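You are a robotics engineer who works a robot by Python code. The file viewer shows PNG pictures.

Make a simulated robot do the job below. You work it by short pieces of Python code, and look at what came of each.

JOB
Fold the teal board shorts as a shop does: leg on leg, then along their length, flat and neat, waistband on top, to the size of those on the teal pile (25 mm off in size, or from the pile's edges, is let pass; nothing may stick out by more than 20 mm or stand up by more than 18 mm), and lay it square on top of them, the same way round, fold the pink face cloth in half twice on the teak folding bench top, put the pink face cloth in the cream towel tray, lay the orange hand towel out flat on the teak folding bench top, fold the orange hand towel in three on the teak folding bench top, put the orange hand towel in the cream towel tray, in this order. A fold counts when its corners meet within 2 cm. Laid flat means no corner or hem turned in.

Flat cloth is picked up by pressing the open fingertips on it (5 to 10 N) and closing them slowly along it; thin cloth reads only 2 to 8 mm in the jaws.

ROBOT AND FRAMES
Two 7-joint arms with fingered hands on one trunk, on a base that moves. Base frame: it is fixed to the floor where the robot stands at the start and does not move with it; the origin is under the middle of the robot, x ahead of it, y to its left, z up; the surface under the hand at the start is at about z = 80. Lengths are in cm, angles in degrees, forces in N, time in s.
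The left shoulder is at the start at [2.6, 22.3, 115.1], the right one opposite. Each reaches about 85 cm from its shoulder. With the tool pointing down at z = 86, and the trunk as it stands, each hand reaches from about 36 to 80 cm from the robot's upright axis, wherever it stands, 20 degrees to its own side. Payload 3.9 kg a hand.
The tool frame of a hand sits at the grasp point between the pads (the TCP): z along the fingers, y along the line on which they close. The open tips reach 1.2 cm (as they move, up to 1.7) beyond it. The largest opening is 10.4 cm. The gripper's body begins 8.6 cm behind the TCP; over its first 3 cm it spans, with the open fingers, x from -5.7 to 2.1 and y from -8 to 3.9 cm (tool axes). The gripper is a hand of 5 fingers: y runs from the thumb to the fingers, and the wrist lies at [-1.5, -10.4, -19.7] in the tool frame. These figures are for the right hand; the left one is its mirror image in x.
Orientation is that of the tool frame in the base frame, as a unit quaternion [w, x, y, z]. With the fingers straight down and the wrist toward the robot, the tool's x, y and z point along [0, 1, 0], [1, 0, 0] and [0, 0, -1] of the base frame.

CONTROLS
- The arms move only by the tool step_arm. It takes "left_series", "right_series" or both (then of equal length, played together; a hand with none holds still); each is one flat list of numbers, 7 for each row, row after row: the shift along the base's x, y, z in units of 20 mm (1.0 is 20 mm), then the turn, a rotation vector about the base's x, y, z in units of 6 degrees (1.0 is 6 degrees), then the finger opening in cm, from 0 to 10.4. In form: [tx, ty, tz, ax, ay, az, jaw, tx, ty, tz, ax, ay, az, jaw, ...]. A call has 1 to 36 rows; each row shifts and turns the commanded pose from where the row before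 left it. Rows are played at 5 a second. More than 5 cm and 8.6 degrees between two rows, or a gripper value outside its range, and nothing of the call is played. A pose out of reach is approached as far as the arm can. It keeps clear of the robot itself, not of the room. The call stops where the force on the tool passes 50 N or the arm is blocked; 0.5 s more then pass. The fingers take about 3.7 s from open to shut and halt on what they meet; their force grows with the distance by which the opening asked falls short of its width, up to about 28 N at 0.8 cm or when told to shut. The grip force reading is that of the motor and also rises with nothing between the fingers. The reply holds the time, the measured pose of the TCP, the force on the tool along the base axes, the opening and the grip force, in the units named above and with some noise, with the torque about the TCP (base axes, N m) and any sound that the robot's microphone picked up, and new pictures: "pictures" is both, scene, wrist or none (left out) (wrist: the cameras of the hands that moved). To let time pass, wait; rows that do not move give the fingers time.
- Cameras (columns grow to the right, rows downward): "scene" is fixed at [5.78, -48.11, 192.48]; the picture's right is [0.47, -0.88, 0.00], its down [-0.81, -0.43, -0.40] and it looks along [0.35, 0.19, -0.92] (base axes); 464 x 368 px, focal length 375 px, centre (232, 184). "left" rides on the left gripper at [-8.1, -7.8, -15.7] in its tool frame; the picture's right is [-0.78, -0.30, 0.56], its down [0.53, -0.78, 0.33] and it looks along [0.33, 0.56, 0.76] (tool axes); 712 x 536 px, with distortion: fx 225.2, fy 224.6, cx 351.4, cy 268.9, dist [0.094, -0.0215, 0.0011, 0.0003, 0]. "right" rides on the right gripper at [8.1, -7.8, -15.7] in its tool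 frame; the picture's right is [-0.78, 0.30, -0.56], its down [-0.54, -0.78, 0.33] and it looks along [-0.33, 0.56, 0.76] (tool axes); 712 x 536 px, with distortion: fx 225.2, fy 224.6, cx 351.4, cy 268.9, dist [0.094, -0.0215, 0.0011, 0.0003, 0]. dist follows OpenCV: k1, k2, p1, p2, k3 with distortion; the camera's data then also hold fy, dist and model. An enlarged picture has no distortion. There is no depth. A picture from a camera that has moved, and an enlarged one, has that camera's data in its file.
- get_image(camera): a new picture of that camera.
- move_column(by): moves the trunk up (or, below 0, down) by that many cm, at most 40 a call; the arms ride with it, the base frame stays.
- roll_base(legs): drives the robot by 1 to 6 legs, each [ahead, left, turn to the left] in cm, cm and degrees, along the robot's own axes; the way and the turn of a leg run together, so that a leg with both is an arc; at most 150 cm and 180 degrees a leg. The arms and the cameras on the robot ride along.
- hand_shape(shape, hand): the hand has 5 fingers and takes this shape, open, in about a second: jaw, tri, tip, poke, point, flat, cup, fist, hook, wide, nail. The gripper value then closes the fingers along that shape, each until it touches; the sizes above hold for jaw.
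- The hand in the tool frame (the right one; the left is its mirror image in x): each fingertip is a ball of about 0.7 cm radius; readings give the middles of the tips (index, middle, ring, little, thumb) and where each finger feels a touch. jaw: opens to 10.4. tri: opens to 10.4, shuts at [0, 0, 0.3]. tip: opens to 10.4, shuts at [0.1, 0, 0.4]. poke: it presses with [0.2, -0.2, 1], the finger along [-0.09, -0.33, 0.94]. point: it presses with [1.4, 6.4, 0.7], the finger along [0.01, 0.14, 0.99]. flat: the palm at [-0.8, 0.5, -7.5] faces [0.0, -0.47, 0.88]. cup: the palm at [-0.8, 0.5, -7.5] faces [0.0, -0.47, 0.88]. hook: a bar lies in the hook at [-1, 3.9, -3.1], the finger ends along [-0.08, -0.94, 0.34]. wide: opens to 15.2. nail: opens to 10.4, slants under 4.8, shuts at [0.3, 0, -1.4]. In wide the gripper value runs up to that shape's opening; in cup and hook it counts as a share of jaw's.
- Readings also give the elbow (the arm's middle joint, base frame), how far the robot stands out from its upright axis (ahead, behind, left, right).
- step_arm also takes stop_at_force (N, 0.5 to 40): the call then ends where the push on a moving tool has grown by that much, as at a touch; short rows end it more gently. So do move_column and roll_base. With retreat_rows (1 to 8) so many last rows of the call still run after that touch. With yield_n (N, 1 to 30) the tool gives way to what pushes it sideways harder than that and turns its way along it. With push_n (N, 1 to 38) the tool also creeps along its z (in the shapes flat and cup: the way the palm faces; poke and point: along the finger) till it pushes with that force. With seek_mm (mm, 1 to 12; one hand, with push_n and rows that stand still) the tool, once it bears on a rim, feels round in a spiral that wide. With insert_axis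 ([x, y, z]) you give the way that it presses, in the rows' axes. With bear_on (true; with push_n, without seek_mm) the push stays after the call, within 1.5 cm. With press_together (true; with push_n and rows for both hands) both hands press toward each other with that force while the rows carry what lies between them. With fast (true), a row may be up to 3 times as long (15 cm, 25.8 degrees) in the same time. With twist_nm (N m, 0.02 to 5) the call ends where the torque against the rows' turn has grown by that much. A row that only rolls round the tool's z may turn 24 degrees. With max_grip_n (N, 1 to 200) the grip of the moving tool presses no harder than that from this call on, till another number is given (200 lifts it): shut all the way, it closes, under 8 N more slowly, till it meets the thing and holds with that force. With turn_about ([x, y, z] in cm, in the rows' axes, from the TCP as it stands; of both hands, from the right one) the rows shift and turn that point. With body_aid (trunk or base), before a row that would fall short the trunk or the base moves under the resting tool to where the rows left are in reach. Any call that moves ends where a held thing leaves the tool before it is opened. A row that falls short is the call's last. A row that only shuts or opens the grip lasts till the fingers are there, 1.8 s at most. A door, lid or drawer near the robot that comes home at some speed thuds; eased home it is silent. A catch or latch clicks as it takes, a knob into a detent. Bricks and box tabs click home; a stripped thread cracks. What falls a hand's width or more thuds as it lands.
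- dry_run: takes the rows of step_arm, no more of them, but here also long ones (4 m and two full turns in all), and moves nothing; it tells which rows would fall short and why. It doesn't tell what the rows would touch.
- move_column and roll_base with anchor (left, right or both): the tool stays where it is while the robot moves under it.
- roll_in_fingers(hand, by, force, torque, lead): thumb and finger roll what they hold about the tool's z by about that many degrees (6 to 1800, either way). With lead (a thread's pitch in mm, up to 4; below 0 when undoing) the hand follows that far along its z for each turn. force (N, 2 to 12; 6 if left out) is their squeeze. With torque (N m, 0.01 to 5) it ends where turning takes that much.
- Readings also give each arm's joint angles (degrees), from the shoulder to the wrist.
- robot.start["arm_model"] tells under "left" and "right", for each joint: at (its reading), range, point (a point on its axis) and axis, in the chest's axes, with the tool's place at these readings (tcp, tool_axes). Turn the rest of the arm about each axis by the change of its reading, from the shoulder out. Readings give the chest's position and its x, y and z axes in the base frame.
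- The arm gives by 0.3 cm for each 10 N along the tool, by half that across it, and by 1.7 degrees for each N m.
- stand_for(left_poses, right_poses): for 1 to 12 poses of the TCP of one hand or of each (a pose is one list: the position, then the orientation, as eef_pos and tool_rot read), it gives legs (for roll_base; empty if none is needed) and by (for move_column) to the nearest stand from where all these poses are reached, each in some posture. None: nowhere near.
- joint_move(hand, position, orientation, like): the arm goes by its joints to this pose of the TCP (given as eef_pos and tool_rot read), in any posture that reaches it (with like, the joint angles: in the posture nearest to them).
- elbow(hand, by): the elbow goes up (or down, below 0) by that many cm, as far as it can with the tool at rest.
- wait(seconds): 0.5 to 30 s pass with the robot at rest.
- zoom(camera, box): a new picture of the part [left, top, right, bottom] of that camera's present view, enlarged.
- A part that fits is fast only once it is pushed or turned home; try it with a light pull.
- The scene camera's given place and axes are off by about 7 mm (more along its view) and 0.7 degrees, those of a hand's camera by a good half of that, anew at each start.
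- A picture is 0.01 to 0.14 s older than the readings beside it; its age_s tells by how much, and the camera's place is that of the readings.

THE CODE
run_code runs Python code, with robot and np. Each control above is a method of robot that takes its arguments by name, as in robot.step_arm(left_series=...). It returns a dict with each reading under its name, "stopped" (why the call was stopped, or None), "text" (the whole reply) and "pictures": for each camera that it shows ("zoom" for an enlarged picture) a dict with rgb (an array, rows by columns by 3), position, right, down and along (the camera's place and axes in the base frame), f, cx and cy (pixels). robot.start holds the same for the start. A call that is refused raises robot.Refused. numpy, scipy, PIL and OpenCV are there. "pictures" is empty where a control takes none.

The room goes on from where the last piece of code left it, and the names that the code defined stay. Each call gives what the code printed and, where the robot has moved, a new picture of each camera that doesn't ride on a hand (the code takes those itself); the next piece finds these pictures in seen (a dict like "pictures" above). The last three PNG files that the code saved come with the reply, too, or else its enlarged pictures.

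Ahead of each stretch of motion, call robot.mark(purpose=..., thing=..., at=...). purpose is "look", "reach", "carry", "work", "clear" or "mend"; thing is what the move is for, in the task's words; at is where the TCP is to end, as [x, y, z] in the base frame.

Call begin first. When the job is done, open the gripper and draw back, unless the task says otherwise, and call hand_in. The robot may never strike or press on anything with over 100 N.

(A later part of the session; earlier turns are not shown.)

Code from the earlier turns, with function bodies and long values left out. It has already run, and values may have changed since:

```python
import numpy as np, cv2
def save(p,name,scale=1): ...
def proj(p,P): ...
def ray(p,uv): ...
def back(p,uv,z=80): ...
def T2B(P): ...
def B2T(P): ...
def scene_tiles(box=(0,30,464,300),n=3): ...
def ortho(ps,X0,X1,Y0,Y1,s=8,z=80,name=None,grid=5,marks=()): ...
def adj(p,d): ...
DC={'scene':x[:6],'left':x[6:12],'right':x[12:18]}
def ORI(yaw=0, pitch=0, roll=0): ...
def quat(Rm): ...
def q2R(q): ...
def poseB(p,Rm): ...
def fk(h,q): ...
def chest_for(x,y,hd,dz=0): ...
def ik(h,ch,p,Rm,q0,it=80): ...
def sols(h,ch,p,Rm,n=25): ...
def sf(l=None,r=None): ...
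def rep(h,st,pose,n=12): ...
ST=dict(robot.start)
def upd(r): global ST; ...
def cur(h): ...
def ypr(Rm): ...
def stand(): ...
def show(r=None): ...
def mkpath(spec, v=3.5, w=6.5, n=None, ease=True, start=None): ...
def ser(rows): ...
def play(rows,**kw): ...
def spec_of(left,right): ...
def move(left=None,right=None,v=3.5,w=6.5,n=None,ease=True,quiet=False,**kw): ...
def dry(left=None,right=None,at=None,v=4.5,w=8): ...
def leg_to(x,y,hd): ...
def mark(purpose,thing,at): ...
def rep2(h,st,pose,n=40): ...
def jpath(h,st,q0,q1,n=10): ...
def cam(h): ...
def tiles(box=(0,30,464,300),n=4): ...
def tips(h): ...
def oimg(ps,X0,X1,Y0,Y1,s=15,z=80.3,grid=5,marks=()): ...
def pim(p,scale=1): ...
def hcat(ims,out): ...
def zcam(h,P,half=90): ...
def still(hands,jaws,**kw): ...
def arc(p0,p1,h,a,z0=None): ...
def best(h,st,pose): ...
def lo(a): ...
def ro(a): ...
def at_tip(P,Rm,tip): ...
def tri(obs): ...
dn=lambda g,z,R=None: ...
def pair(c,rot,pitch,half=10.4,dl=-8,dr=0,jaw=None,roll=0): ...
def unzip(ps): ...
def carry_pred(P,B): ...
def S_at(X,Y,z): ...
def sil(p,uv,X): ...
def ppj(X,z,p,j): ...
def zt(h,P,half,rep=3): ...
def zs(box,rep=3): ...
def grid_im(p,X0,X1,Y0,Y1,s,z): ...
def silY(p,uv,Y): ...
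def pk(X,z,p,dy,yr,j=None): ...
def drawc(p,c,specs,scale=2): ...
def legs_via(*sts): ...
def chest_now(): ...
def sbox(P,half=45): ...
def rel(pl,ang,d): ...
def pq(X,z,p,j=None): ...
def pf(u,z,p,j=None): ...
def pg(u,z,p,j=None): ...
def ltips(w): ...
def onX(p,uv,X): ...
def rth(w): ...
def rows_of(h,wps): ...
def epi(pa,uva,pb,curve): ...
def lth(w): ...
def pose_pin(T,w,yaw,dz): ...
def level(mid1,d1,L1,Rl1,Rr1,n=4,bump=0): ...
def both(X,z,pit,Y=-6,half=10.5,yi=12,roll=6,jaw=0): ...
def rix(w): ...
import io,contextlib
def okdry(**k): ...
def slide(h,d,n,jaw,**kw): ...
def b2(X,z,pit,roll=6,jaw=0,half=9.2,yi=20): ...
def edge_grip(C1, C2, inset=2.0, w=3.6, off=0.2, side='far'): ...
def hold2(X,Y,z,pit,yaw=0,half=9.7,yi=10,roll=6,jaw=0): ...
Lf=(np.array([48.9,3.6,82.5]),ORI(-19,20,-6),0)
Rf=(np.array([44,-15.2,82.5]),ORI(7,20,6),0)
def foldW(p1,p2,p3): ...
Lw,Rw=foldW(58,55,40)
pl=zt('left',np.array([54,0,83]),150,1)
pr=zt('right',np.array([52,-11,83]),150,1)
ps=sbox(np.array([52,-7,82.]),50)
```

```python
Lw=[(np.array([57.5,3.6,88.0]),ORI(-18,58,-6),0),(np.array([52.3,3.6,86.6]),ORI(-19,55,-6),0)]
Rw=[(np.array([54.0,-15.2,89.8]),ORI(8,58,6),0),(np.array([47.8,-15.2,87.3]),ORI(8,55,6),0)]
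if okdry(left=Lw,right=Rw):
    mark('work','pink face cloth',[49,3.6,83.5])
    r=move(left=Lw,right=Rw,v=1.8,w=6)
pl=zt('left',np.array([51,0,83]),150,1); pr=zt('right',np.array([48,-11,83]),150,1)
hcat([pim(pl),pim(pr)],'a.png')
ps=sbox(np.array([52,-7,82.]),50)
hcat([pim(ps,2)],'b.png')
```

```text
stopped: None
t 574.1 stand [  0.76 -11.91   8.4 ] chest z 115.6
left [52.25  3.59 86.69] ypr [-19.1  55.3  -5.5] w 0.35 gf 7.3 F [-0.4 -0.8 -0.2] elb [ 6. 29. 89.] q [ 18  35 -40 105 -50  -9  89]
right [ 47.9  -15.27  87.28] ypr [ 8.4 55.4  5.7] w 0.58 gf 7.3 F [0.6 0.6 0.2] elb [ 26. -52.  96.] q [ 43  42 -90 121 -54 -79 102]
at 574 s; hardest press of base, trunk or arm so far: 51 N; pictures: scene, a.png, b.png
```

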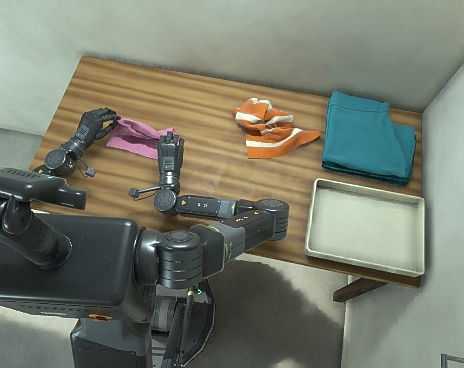

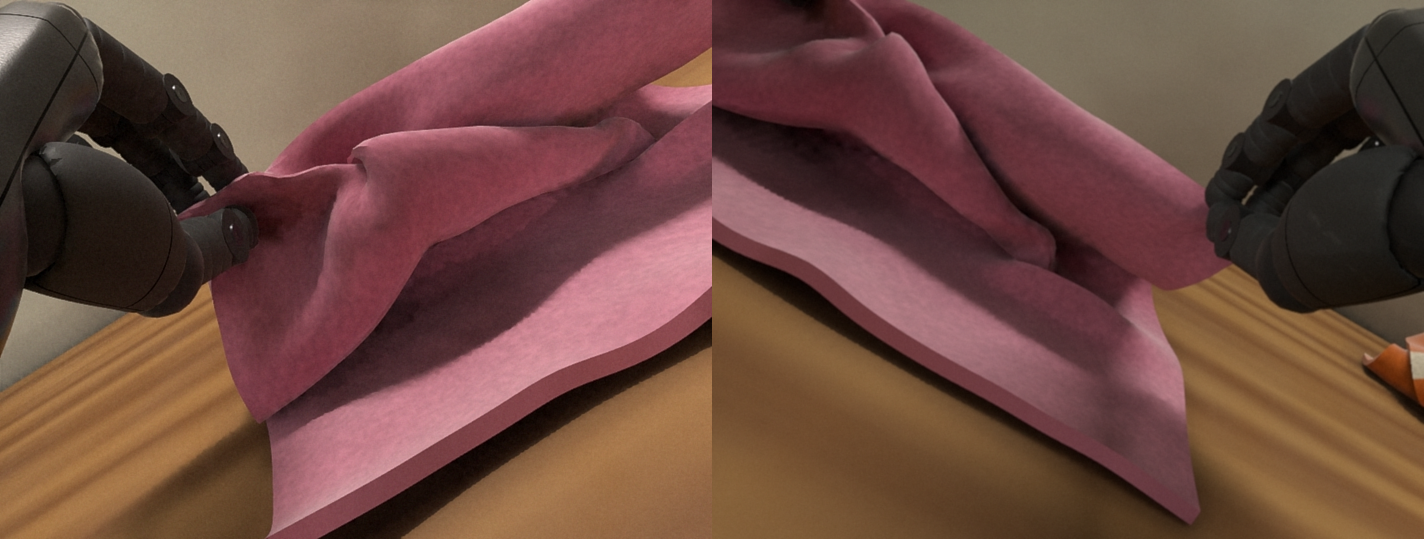

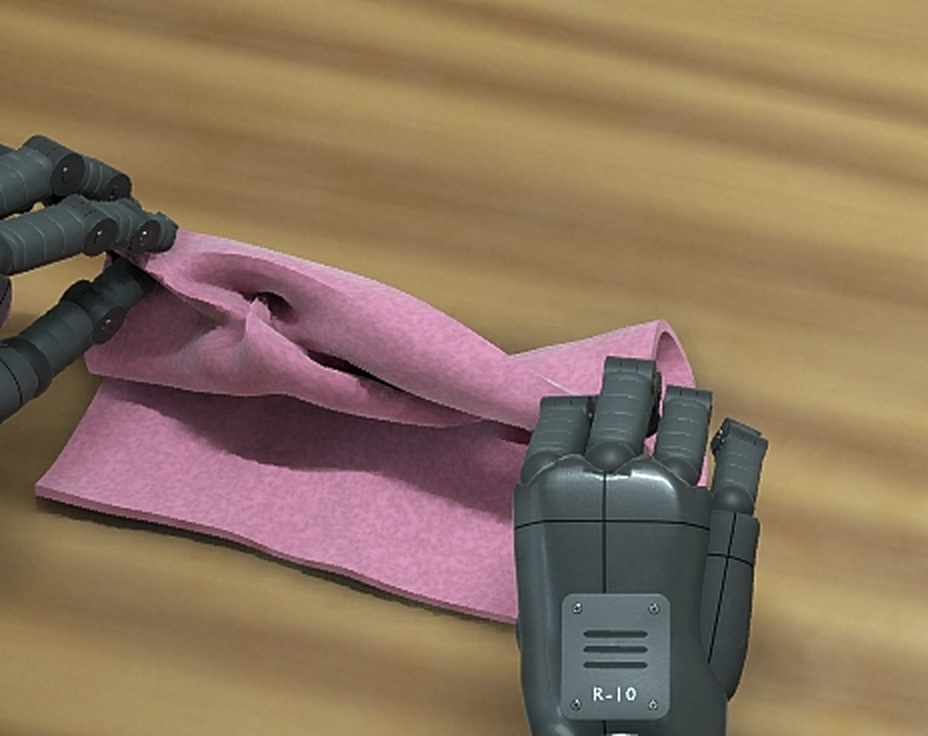

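```python
print('kink',tri([(pl,(262,424)),(ps,(92/2,372/2))]))
print('NL',tri([(pl,(272,535)),(ps,(38/2,487/2))]))
print('knot',tri([(pl,(355,150)),(ps,(262/2,300/2))]))
print('NR', B2T(back(pr,(1195-712,520),80.5)[0]))
print('right loop top', [B2T(back(ps,(660/2,322/2),z)[0]) for z in (82,83,84,85)])
il=adj(robot.get_image(camera='left')['pictures']['left'],DC['left']); ir=adj(robot.get_image(camera='right')['pictures']['right'],DC['right'])
hcat([pim(il),pim(ir)],'a.png')
print(ST['t'])
```

```text
kink (array([50.59,  5.53, 81.24]), [4.6, 2.0])
NL (array([45.47,  5.84, 81.57]), [0.6, 0.2])
knot (array([51.91, -1.86, 86.58]), [1.0, 0.5])
NR [ 43.97 -17.87  80.5 ]
right loop top [array([ 56.6 , -14.49,  82.  ]), array([ 56.02, -14.79,  83.  ]), array([ 55.44, -15.09,  84.  ]), array([ 54.87, -15.4 ,  85.  ])]
574.1
at 574 s; hardest press of base, trunk or arm so far: 51 N; pictures: a.png
```

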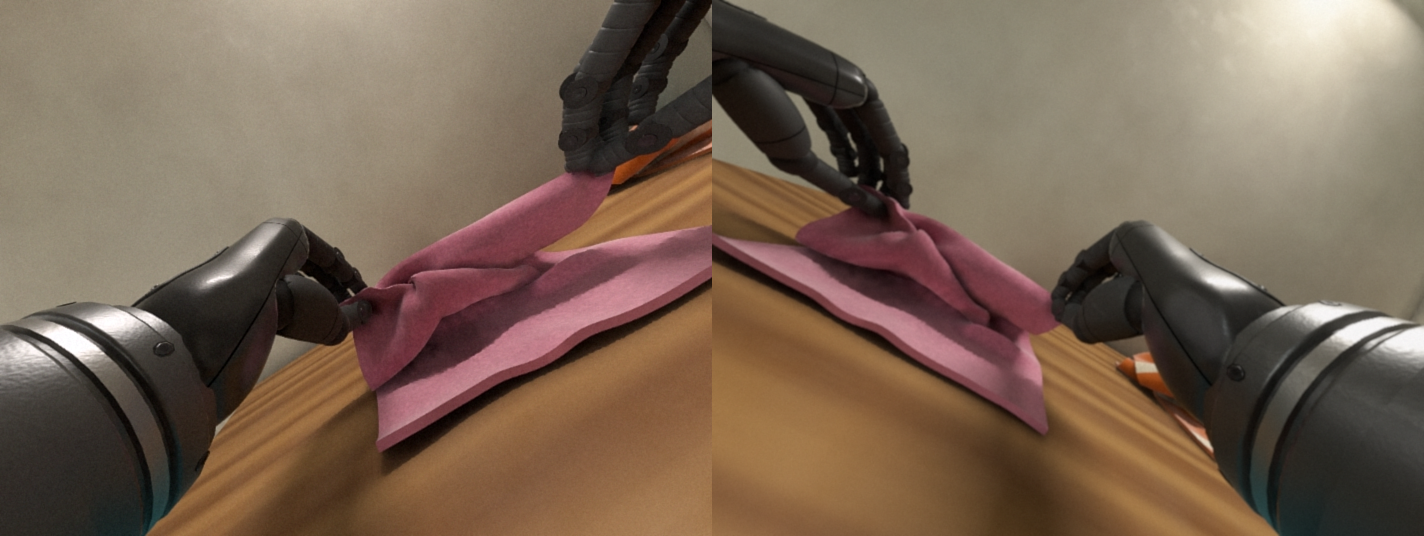

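```python
Lw=[(np.array([49,3.2,86.2]),ORI(-19,50,-6),0),(np.array([45.5,3.2,85]),ORI(-19,42,-6),0)]
Rw=[(np.array([45.6,-14.8,86.3]),ORI(9,49,6),0),(np.array([43.2,-14.8,84.8]),ORI(10,40,6),0)]
if okdry(left=Lw,right=Rw):
    r=move(left=Lw,right=Rw,v=1.5,w=5)
il=adj(robot.get_image(camera='left')['pictures']['left'],DC['left']); ir=adj(robot.get_image(camera='right')['pictures']['right'],DC['right'])
pl=zt('left',np.array([47,-1,83]),150,1); pr=zt('right',np.array([45,-11,83]),150,1)
hcat([pim(pl),pim(pr)],'a.png')
ps=sbox(np.array([50,-7,82.]),50)
hcat([pim(ps,2)],'b.png')
```

```text
stopped: None
t 576.3 stand [  0.76 -11.91   8.4 ] chest z 115.61
left [45.54  3.3  84.96] ypr [-19.1  41.8  -6.1] w 0.32 gf 7.6 F [-0.3 -0.  -0.4] elb [ 7. 36. 96.] q [ 29  51 -61 119 -28 -28  82]
right [ 43.11 -14.82  84.88] ypr [ 9.9 40.   5.7] w 0.58 gf 6.7 F [1.  0.  0.1] elb [ 26. -52.  96.] q [ 42  43 -90 130 -38 -82  94]
at 577 s; hardest press of base, trunk or arm so far: 51 N; pictures: scene, a.png, b.png
```

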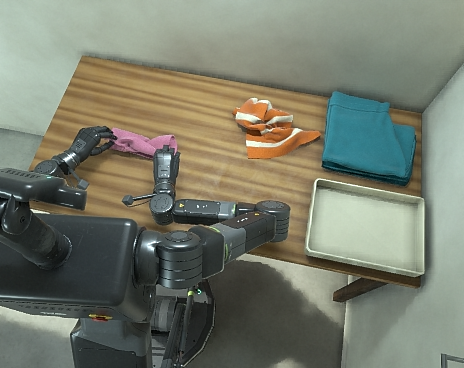

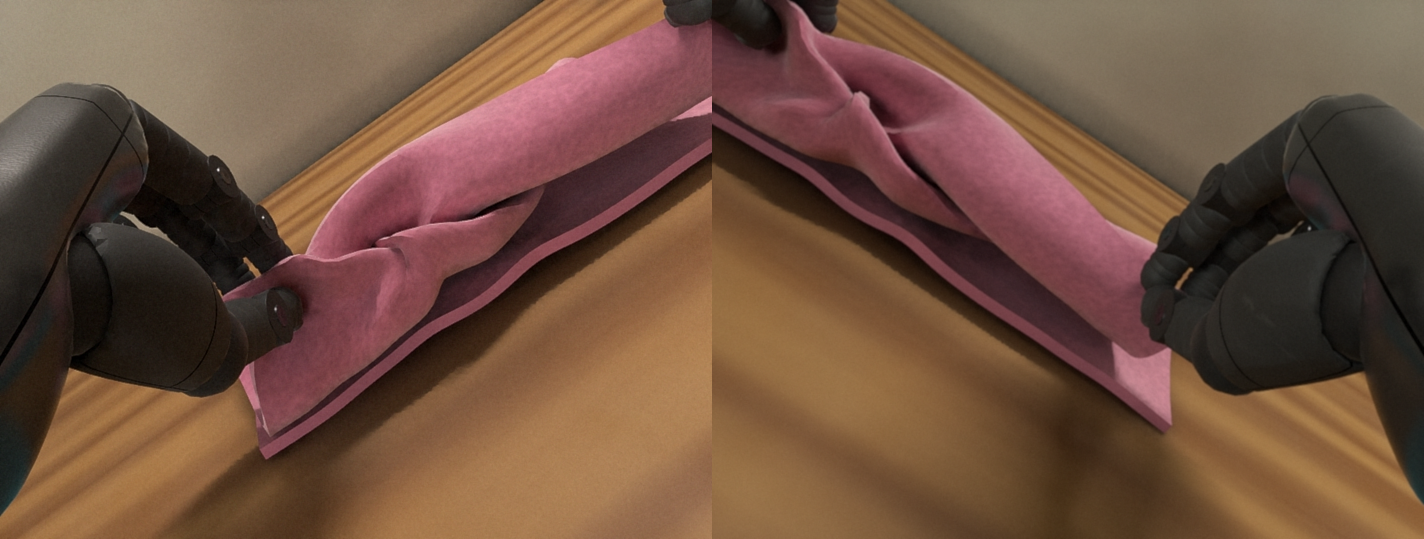

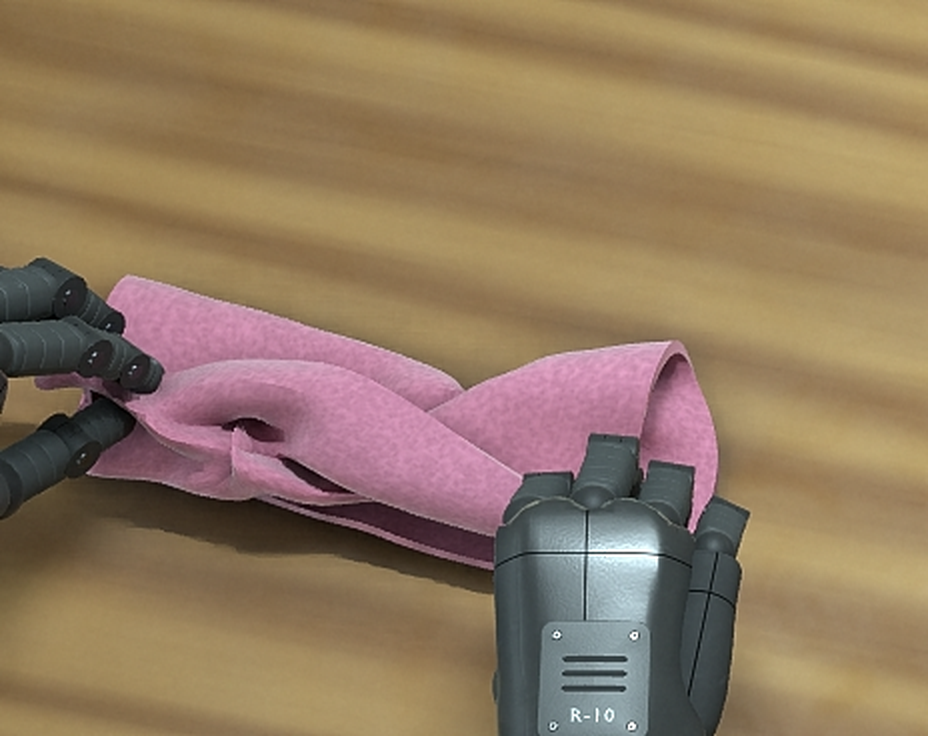

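```python
def h2(X,z,pit,Y=-6,half=9.0,dz=2.0,dx=0,yi=14,jaw=0):
    return ((np.array([X-dx,Y+half,z-dz]),ORI(-yi-2,pit,-6),jaw),(np.array([X,Y-half,z]),ORI(yi-2,pit,6),jaw))
W=[h2(46,92,38,dz=0.8),h2(54,103,36,dz=1.6),h2(65,107.5,32)]
Lw=[w[0] for w in W]; Rw=[w[1] for w in W]
if okdry(left=Lw,right=Rw):
    mark('mend','pink face cloth',Lw[-1][0])
    r=move(left=Lw,right=Rw,v=3.2)
il=adj(robot.get_image(camera='left')['pictures']['left'],DC['left']); ir=adj(robot.get_image(camera='right')['pictures']['right'],DC['right'])
hcat([pim(il),pim(ir)],'a.png')
ps=sbox(np.array([65,-6,93.]),55)
hcat([pim(ps,2)],'b.png')
```

```text
stopped: None
t 580.4 stand [  0.76 -11.91   8.4 ] chest z 115.58
left [ 65.08   2.99 105.5 ] ypr [-15.8  32.1  -6.1] w 0.38 gf 7.3 F [-0.2 -0.3 -0.2] elb [ 25.  31. 111.] q [ 83  35 -73  91  44 -40  45]
right [ 65.16 -15.   107.4 ] ypr [11.9 31.7  6.5] w 0.26 gf 6.9 F [ 0.8 -0.1 -0.4] elb [ 35. -49. 110.] q [ 80  40 -67 104  28 -64  64]
at 581 s; hardest press of base, trunk or arm so far: 51 N; pictures: scene, a.png, b.png
```

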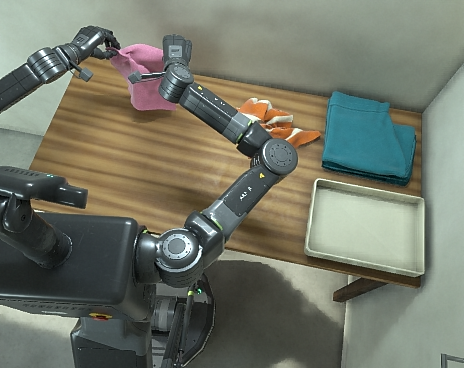

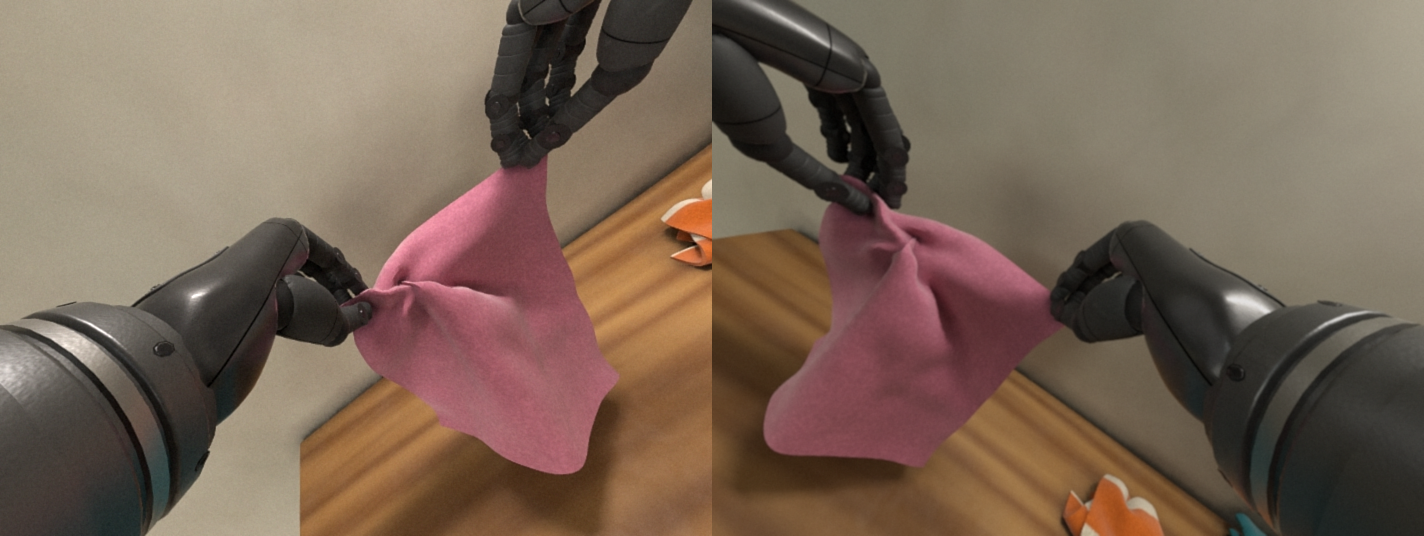

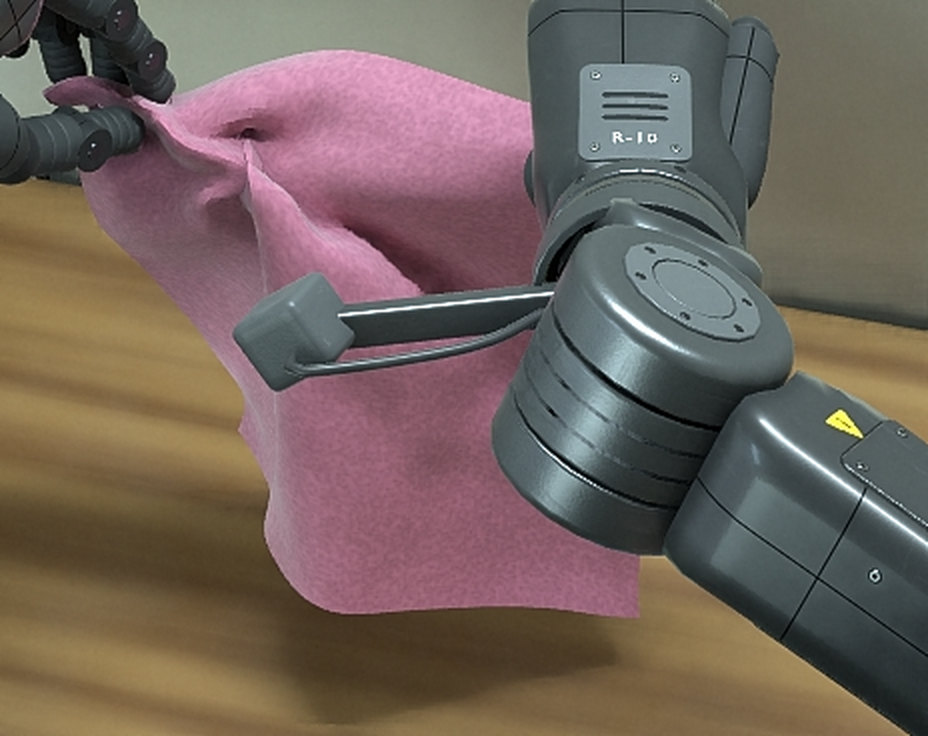

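```python
Lw=[(np.array([64.6,4.1,107]),ORI(2,32,-8),0)]; Rw=[(np.array([65.2,-15.2,107.2]),ORI(12,32,6),0)]
if okdry(left=Lw,right=Rw):
    r=move(left=Lw,right=Rw,v=2,w=5)
il=adj(robot.get_image(camera='left')['pictures']['left'],DC['left']); ir=adj(robot.get_image(camera='right')['pictures']['right'],DC['right'])
hcat([pim(il),pim(ir)],'a.png')
ps=sbox(np.array([65,-6,93.]),55)
hcat([pim(ps,2)],'b.png')
```

```text
stopped: None
t 586.6 stand [  0.76 -11.91   8.4 ] chest z 115.63
left [ 64.59   4.02 106.99] ypr [ 1.8 32.  -7.9] w 0.38 gf 6.9 F [-0.1 -0.8 -0.1] elb [ 26.  30. 110.] q [ 82  32 -70  96  27 -60  64]
right [ 65.08 -15.18 107.23] ypr [12.2 32.   6.1] w 0.26 gf 7.1 F [1.1 0.8 0.1] elb [ 35. -49. 110.] q [ 80  40 -67 105  27 -64  64]
at 587 s; hardest press of base, trunk or arm so far: 51 N; pictures: scene, a.png, b.png
```

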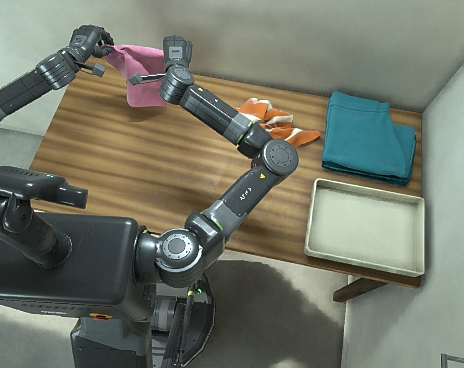

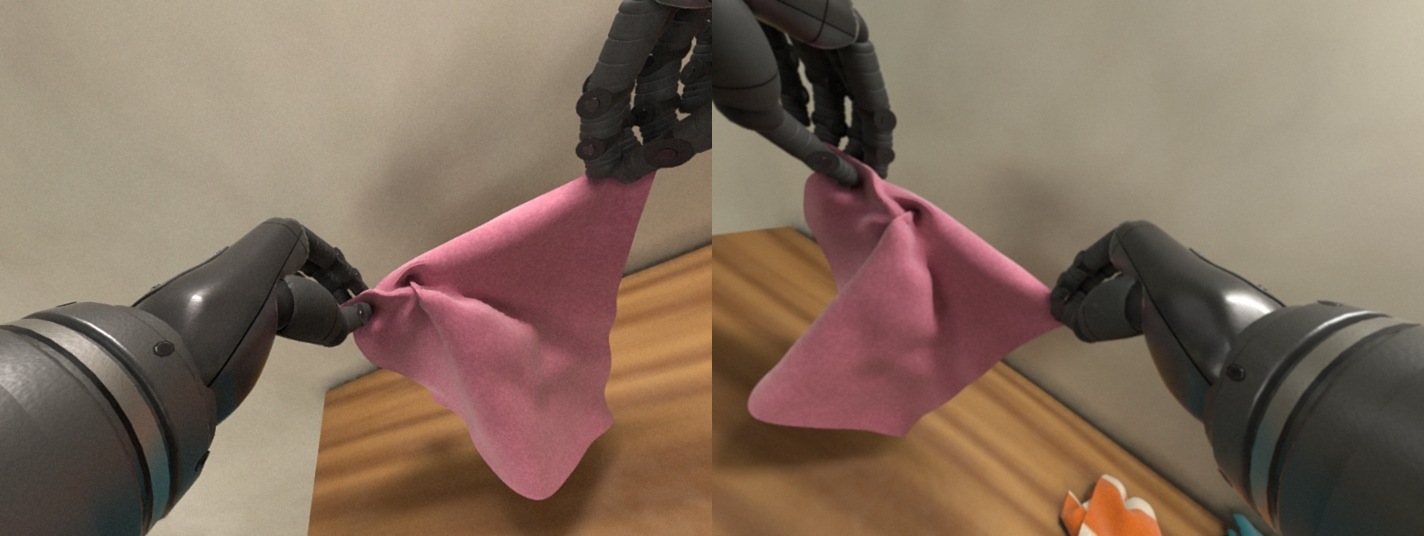

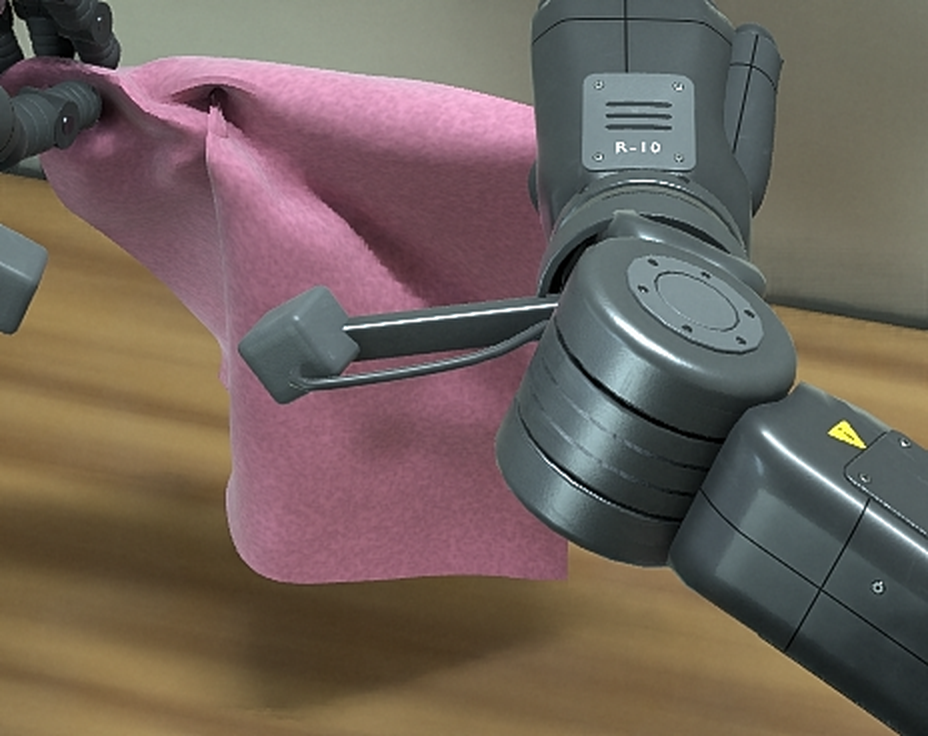

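```python
def h3(X,z,pit,Y=-5.6,half=8.7,dz=1.2,dx=0,yl=-12,yr=14,jaw=0):
    return ((np.array([X-dx,Y+half,z-dz]),ORI(yl,pit,-8),jaw),(np.array([X,Y-half,z]),ORI(yr,pit,7),jaw))
W=[h3(66,104.5,30,yl=-6),h3(62,100,26),h3(53,92.5,16),h3(47,88,10)]
Lw=[w[0] for w in W]; Rw=[w[1] for w in W]
if okdry(left=Lw,right=Rw):
    mark('work','pink face cloth',Lw[-1][0])
    r=move(left=Lw,right=Rw,v=2.5)
il=adj(robot.get_image(camera='left')['pictures']['left'],DC['left']); ir=adj(robot.get_image(camera='right')['pictures']['right'],DC['right'])
hcat([pim(il),pim(ir)],'a.png')
ps=sbox(np.array([55,-6,82.]),55)
hcat([pim(ps,2)],'b.png')
```

```text
stopped: None
t 590.4 stand [  0.76 -11.91   8.4 ] chest z 115.67
left [46.97  3.14 86.77] ypr [-11.8   9.7  -8.2] w 0.42 gf 7.5 F [-0.2 -0.4  0.1] elb [ 18.  36. 105.] q [ 66  46 -80 118  34 -56  63]
right [ 46.98 -14.28  88.06] ypr [13.8 10.3  6.8] w 0.26 gf 7.4 F [ 1.1 -0.1 -0.1] elb [ 31. -51. 103.] q [ 62  43 -76 127  23 -77  78]
at 590 s; hardest press of base, trunk or arm so far: 51 N; pictures: scene, a.png, b.png
```

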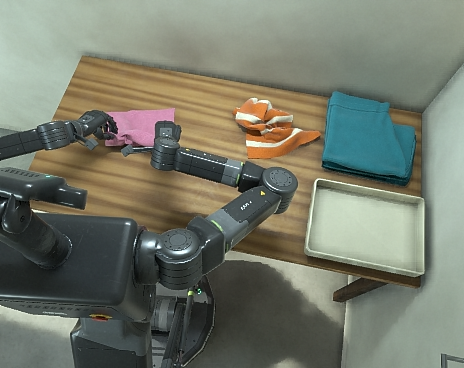

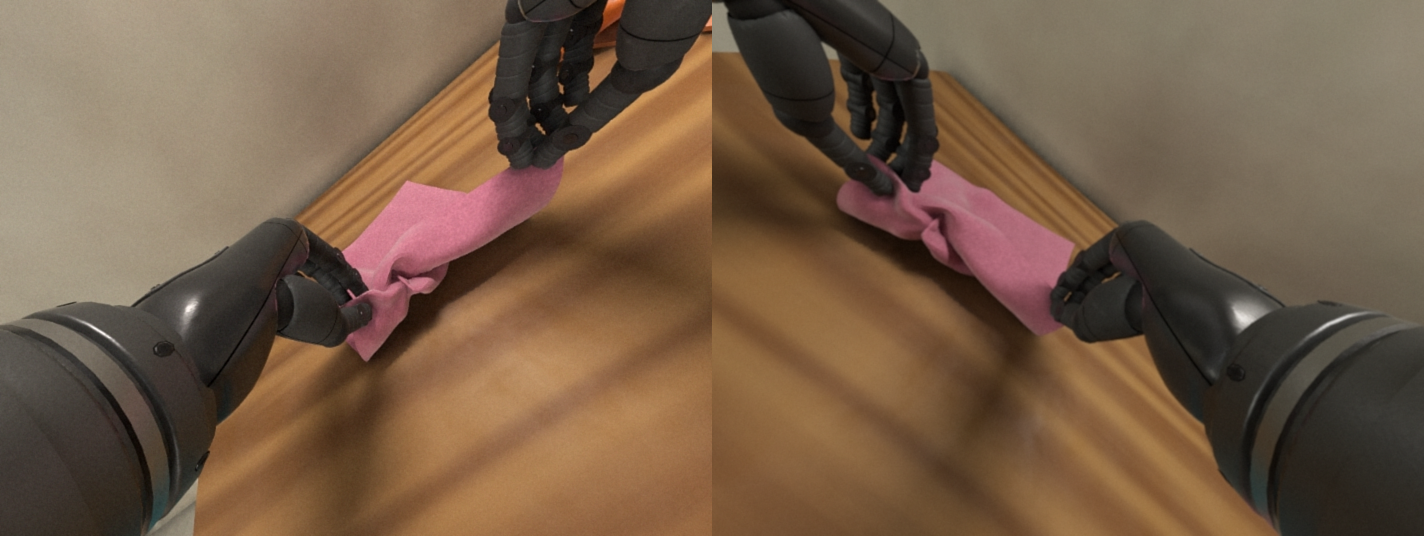

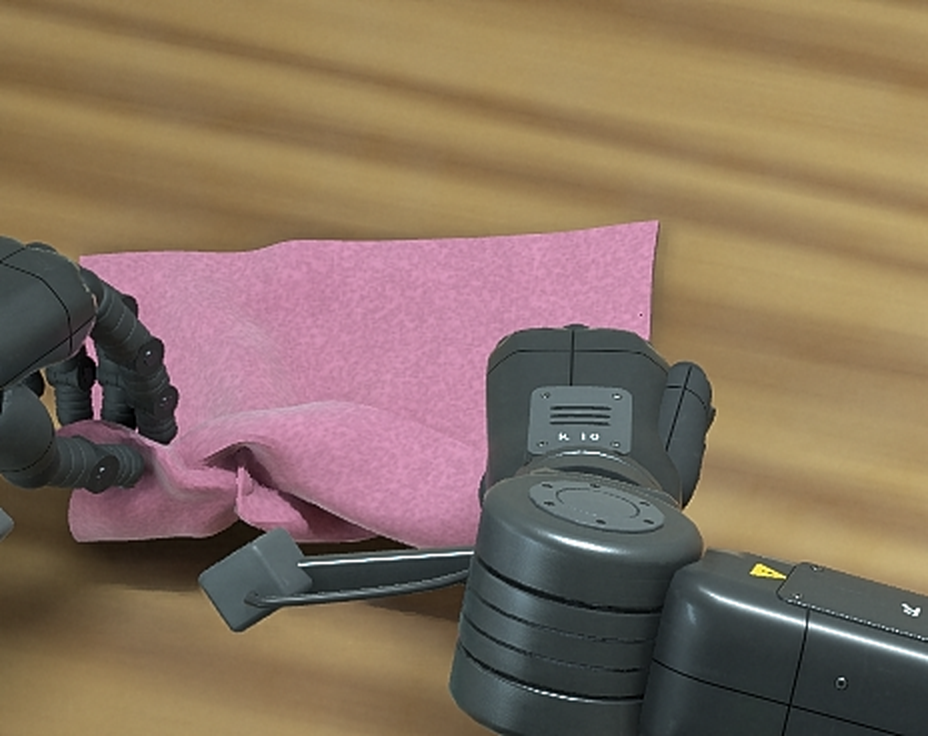

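```python
FLc=B2T(back(ps,(79/2,257/2),80.4)[0]); FRc=B2T(back(ps,(659/2,221/2),80.4)[0]); print(FLc,FRc,np.linalg.norm(FLc-FRc))
print(B2T(back(il,(407,181),80.4)[0]),B2T(back(ir,(1074-712,242),80.4)[0]))
e=(FLc-FRc)[:2]; e/=np.linalg.norm(e); n=np.array([e[1],-e[0]]); print(np.degrees(np.arctan2(n[1],n[0])))
```

```text
[58.74 10.79 80.4 ] [ 65.49 -12.55  80.4 ] 24.292872543317603
[ 65.35 -12.53  80.4 ] [ 66.03 -11.95  80.4 ]
16.140680133350642
at 590 s; hardest press of base, trunk or arm so far: 51 N; pictures: none, as the robot has not moved
```

```python
Lw=[(np.array([48.8,4.6,88.6]),ORI(-6,8,-8),0),(np.array([52.2,5.6,87.2]),ORI(-2,2,-8),0),(np.array([55.0,6.4,84.0]),ORI(0,-4,-7),0)]
Rw=[(np.array([52.5,-12.6,90.3]),ORI(19,8,7),0),(np.array([57.8,-11.5,88.3]),ORI(22,2,7),0),(np.array([61.7,-10.45,84.0]),ORI(23,-4,6),0)]
if okdry(left=Lw,right=Rw):
    mark('work','pink face cloth',[56.1,6.7,82.3])
    r=move(left=Lw,right=Rw,v=2.0)
il=adj(robot.get_image(camera='left')['pictures']['left'],DC['left']); ir=adj(robot.get_image(camera='right')['pictures']['right'],DC['right'])
hcat([pim(il),pim(ir)],'a.png')
ps=sbox(np.array([56,-2,82.]),50)
hcat([pim(ps,2)],'b.png')
```

```text
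stopped: None
t 593.0 stand [  0.76 -11.91   8.4 ] chest z 115.66
left [55.01  6.44 83.98] ypr [-0.2 -3.5 -6.9] w 0.42 gf 6.9 F [-0.3 -0.3  0. ] elb [ 24.  31. 106.] q [ 72  35 -80  92  50 -62  56]
right [ 61.69 -10.51  83.95] ypr [22.9 -4.2  5.9] w 0.19 gf 7.1 F [0.9 0.3 0.3] elb [ 37. -42. 105.] q [ 72  26 -75  77  54 -61  41]
at 594 s; hardest press of base, trunk or arm so far: 51 N; pictures: scene, a.png, b.png
```

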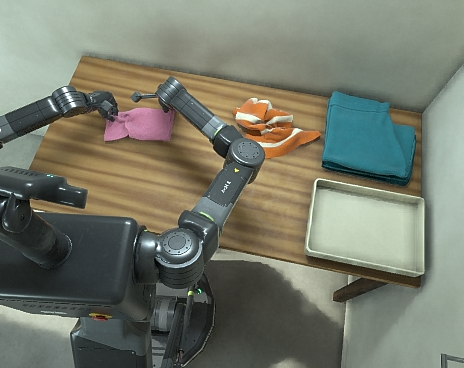

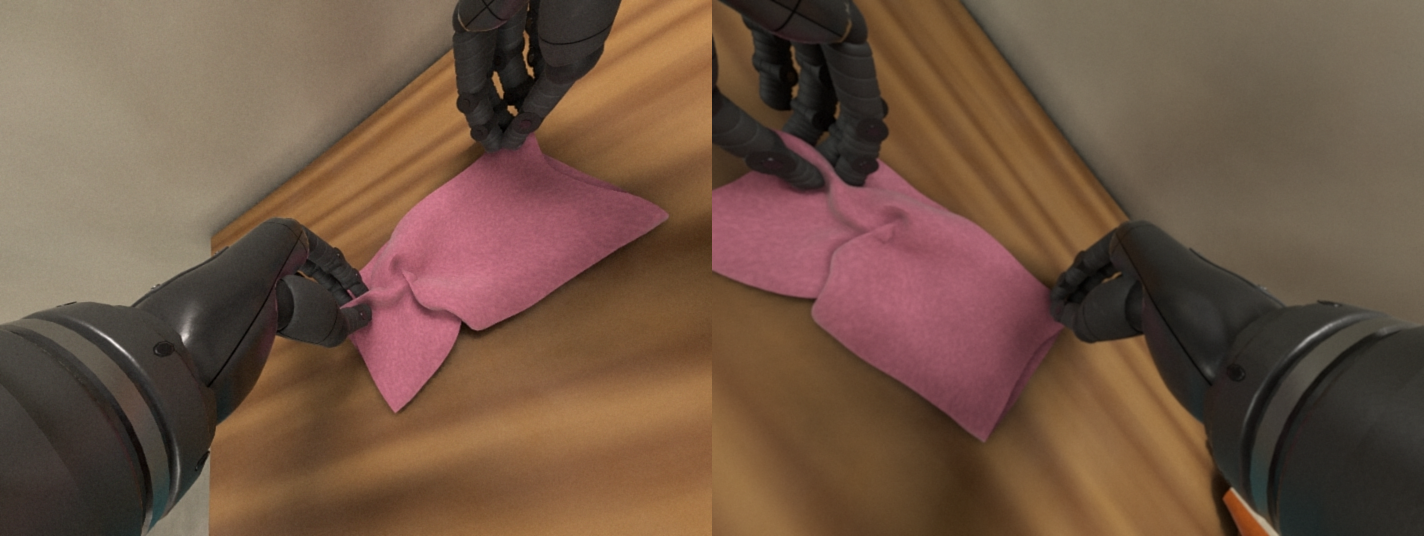

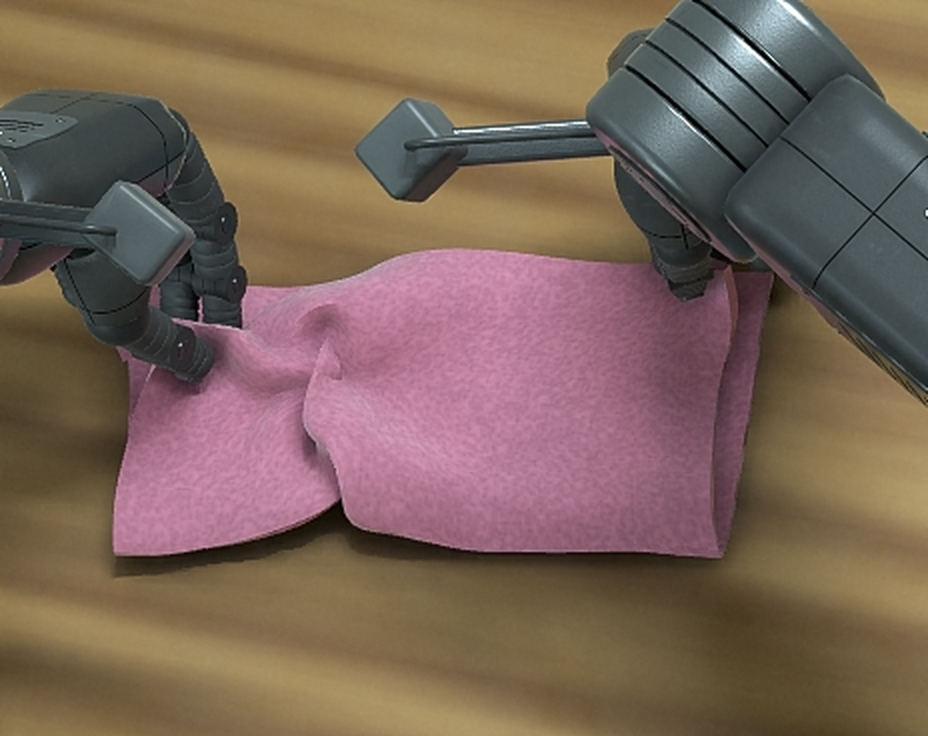

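```python
pa=zt('left',np.array([57,8,81]),90,1); pb=zt('right',np.array([63,-11,81]),90,1)
pc=zt('right',np.array([56,7,82]),60,1); pd=zt('left',np.array([62,-11,82]),60,1)
hcat([oimg([ps],42,70,-20,16,s=24,grid=2)],'a.png'); hcat([pim(pa),pim(pb)],'b.png'); hcat([pim(pc),pim(pd)],'c.png')
```

```text
at 594 s; hardest press of base, trunk or arm so far: 51 N; pictures: a.png, b.png, c.png
```

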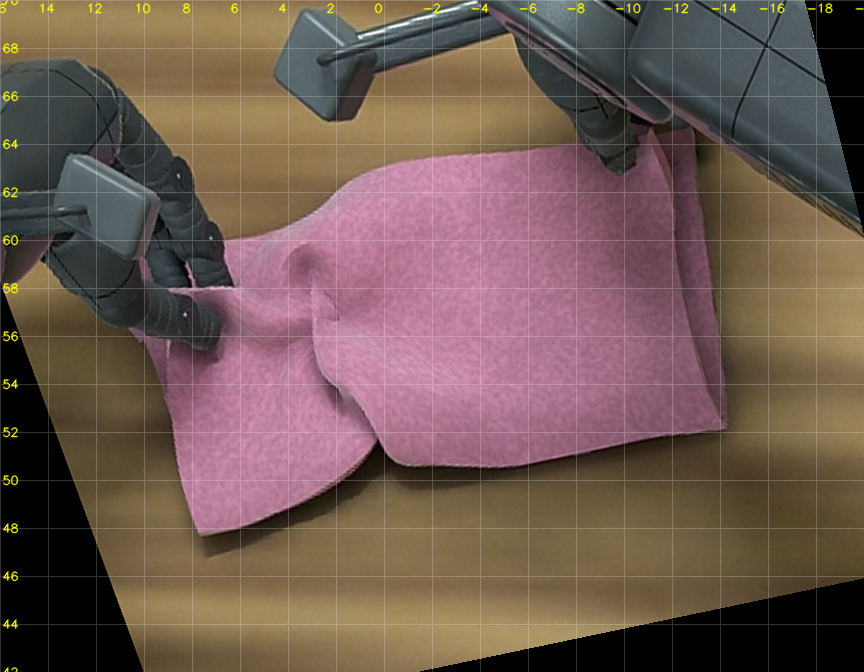

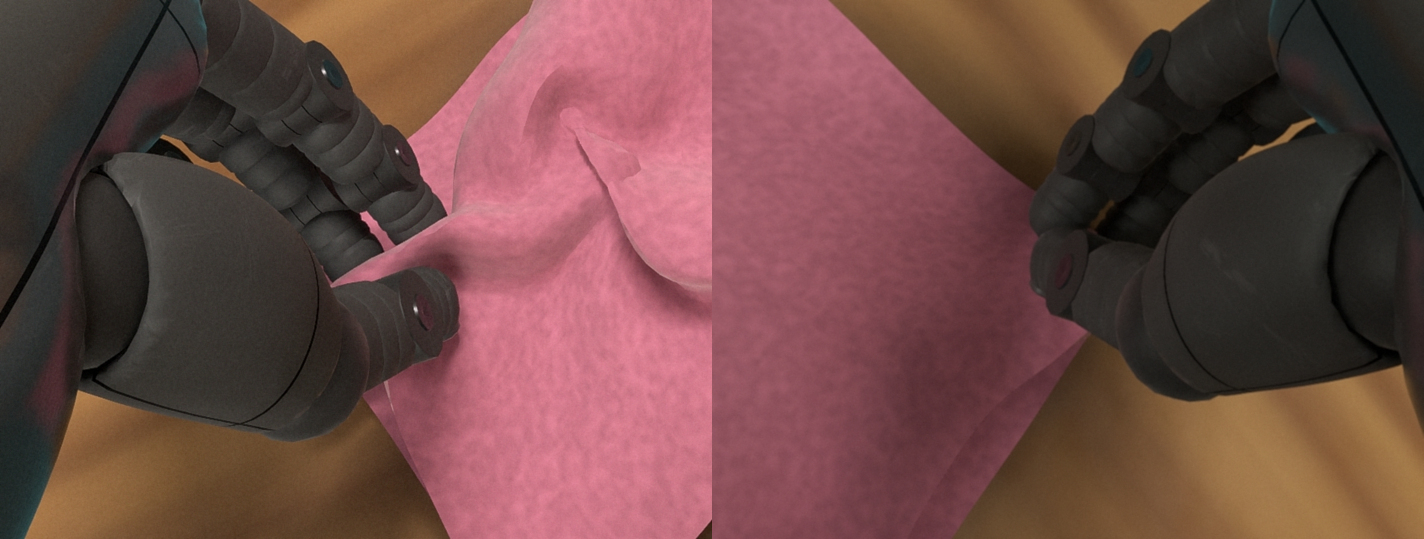

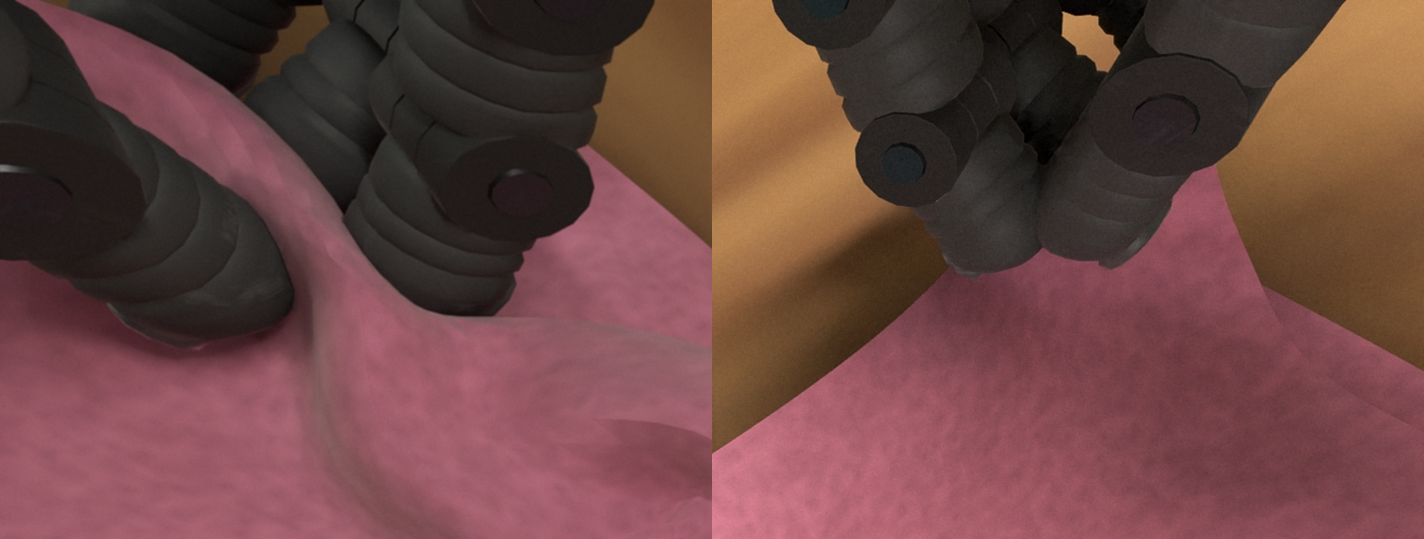

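```python
Lw=[(np.array([56.2,6.6,82.5]),ORI(0,-4,-7),0)]; Rw=[(np.array([62.6,-10.65,82.4]),ORI(22,-4,6),0)]
r=move(left=Lw,right=Rw,n=4,quiet=True)
mark('clear','pink face cloth',[58,7,88])
Lw=[(np.array([56.8,6.65,82.6]),ORI(0,-2,-7),1.6),(np.array([57.8,6.8,82.9]),ORI(0,0,-7),3.4)]
Rw=[(np.array([63.2,-10.45,82.5]),ORI(22,-2,6),1.6),(np.array([63.9,-10.2,82.9]),ORI(22,0,6),3.4)]
r=move(left=Lw,right=Rw,n=6,ease=False)
Lw=[(np.array([58.3,7.2,86.5]),ORI(-2,2,-6),3.6),(np.array([58,10,89]),ORI(-8,6,-4),3.6)]
Rw=[(np.array([64.2,-10.5,86.5]),ORI(24,2,6),3.6),(np.array([63,-14,88.5]),ORI(38,6,4),4.0)]
r=move(left=Lw,right=Rw,v=2.5)
ps=sbox(np.array([56,-2,82.]),50)
pa=zt('left',np.array([56,6,81]),120,2); pb=zt('right',np.array([60,-9,81]),120,2)
hcat([oimg([ps],42,70,-20,16,s=24,grid=2)],'a.png'); hcat([pim(pa),pim(pb)],'b.png')
```

```text
stopped: None
t 596.5 stand [  0.76 -11.91   8.4 ] chest z 115.56
left [57.78  6.79 82.85] ypr [-0.2 -0.3 -6.7] w 3.46 gf 0.0 F [-0.4 -0.5  0. ] elb [ 24.  30. 105.] q [ 70  33 -79  87  47 -58  54]
right [ 63.98 -10.24  82.9 ] ypr [21.9 -0.   6.3] w 3.39 gf 0.1 F [ 0.6 -0.3 -0.2] elb [ 37. -41. 104.] q [ 71  25 -76  74  51 -55  42]
stopped: None
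t 598.3 stand [  0.76 -11.91   8.4 ] chest z 115.6
left [58.03  9.95 88.97] ypr [-7.8  6.1 -4.3] w 3.62 gf 0.1 F [-0.1 -0.1  0. ] elb [ 22.  34. 108.] q [ 75  40 -78  93  51 -54  44]
right [ 63.01 -13.98  88.51] ypr [38.1  6.4  4. ] w 3.87 gf 0.0 F [ 0.7  0.2 -0.1] elb [ 35. -47. 106.] q [ 73  36 -73  84  63 -50  20]
at 598 s; hardest press of base, trunk or arm so far: 51 N; pictures: scene, a.png, b.png
```

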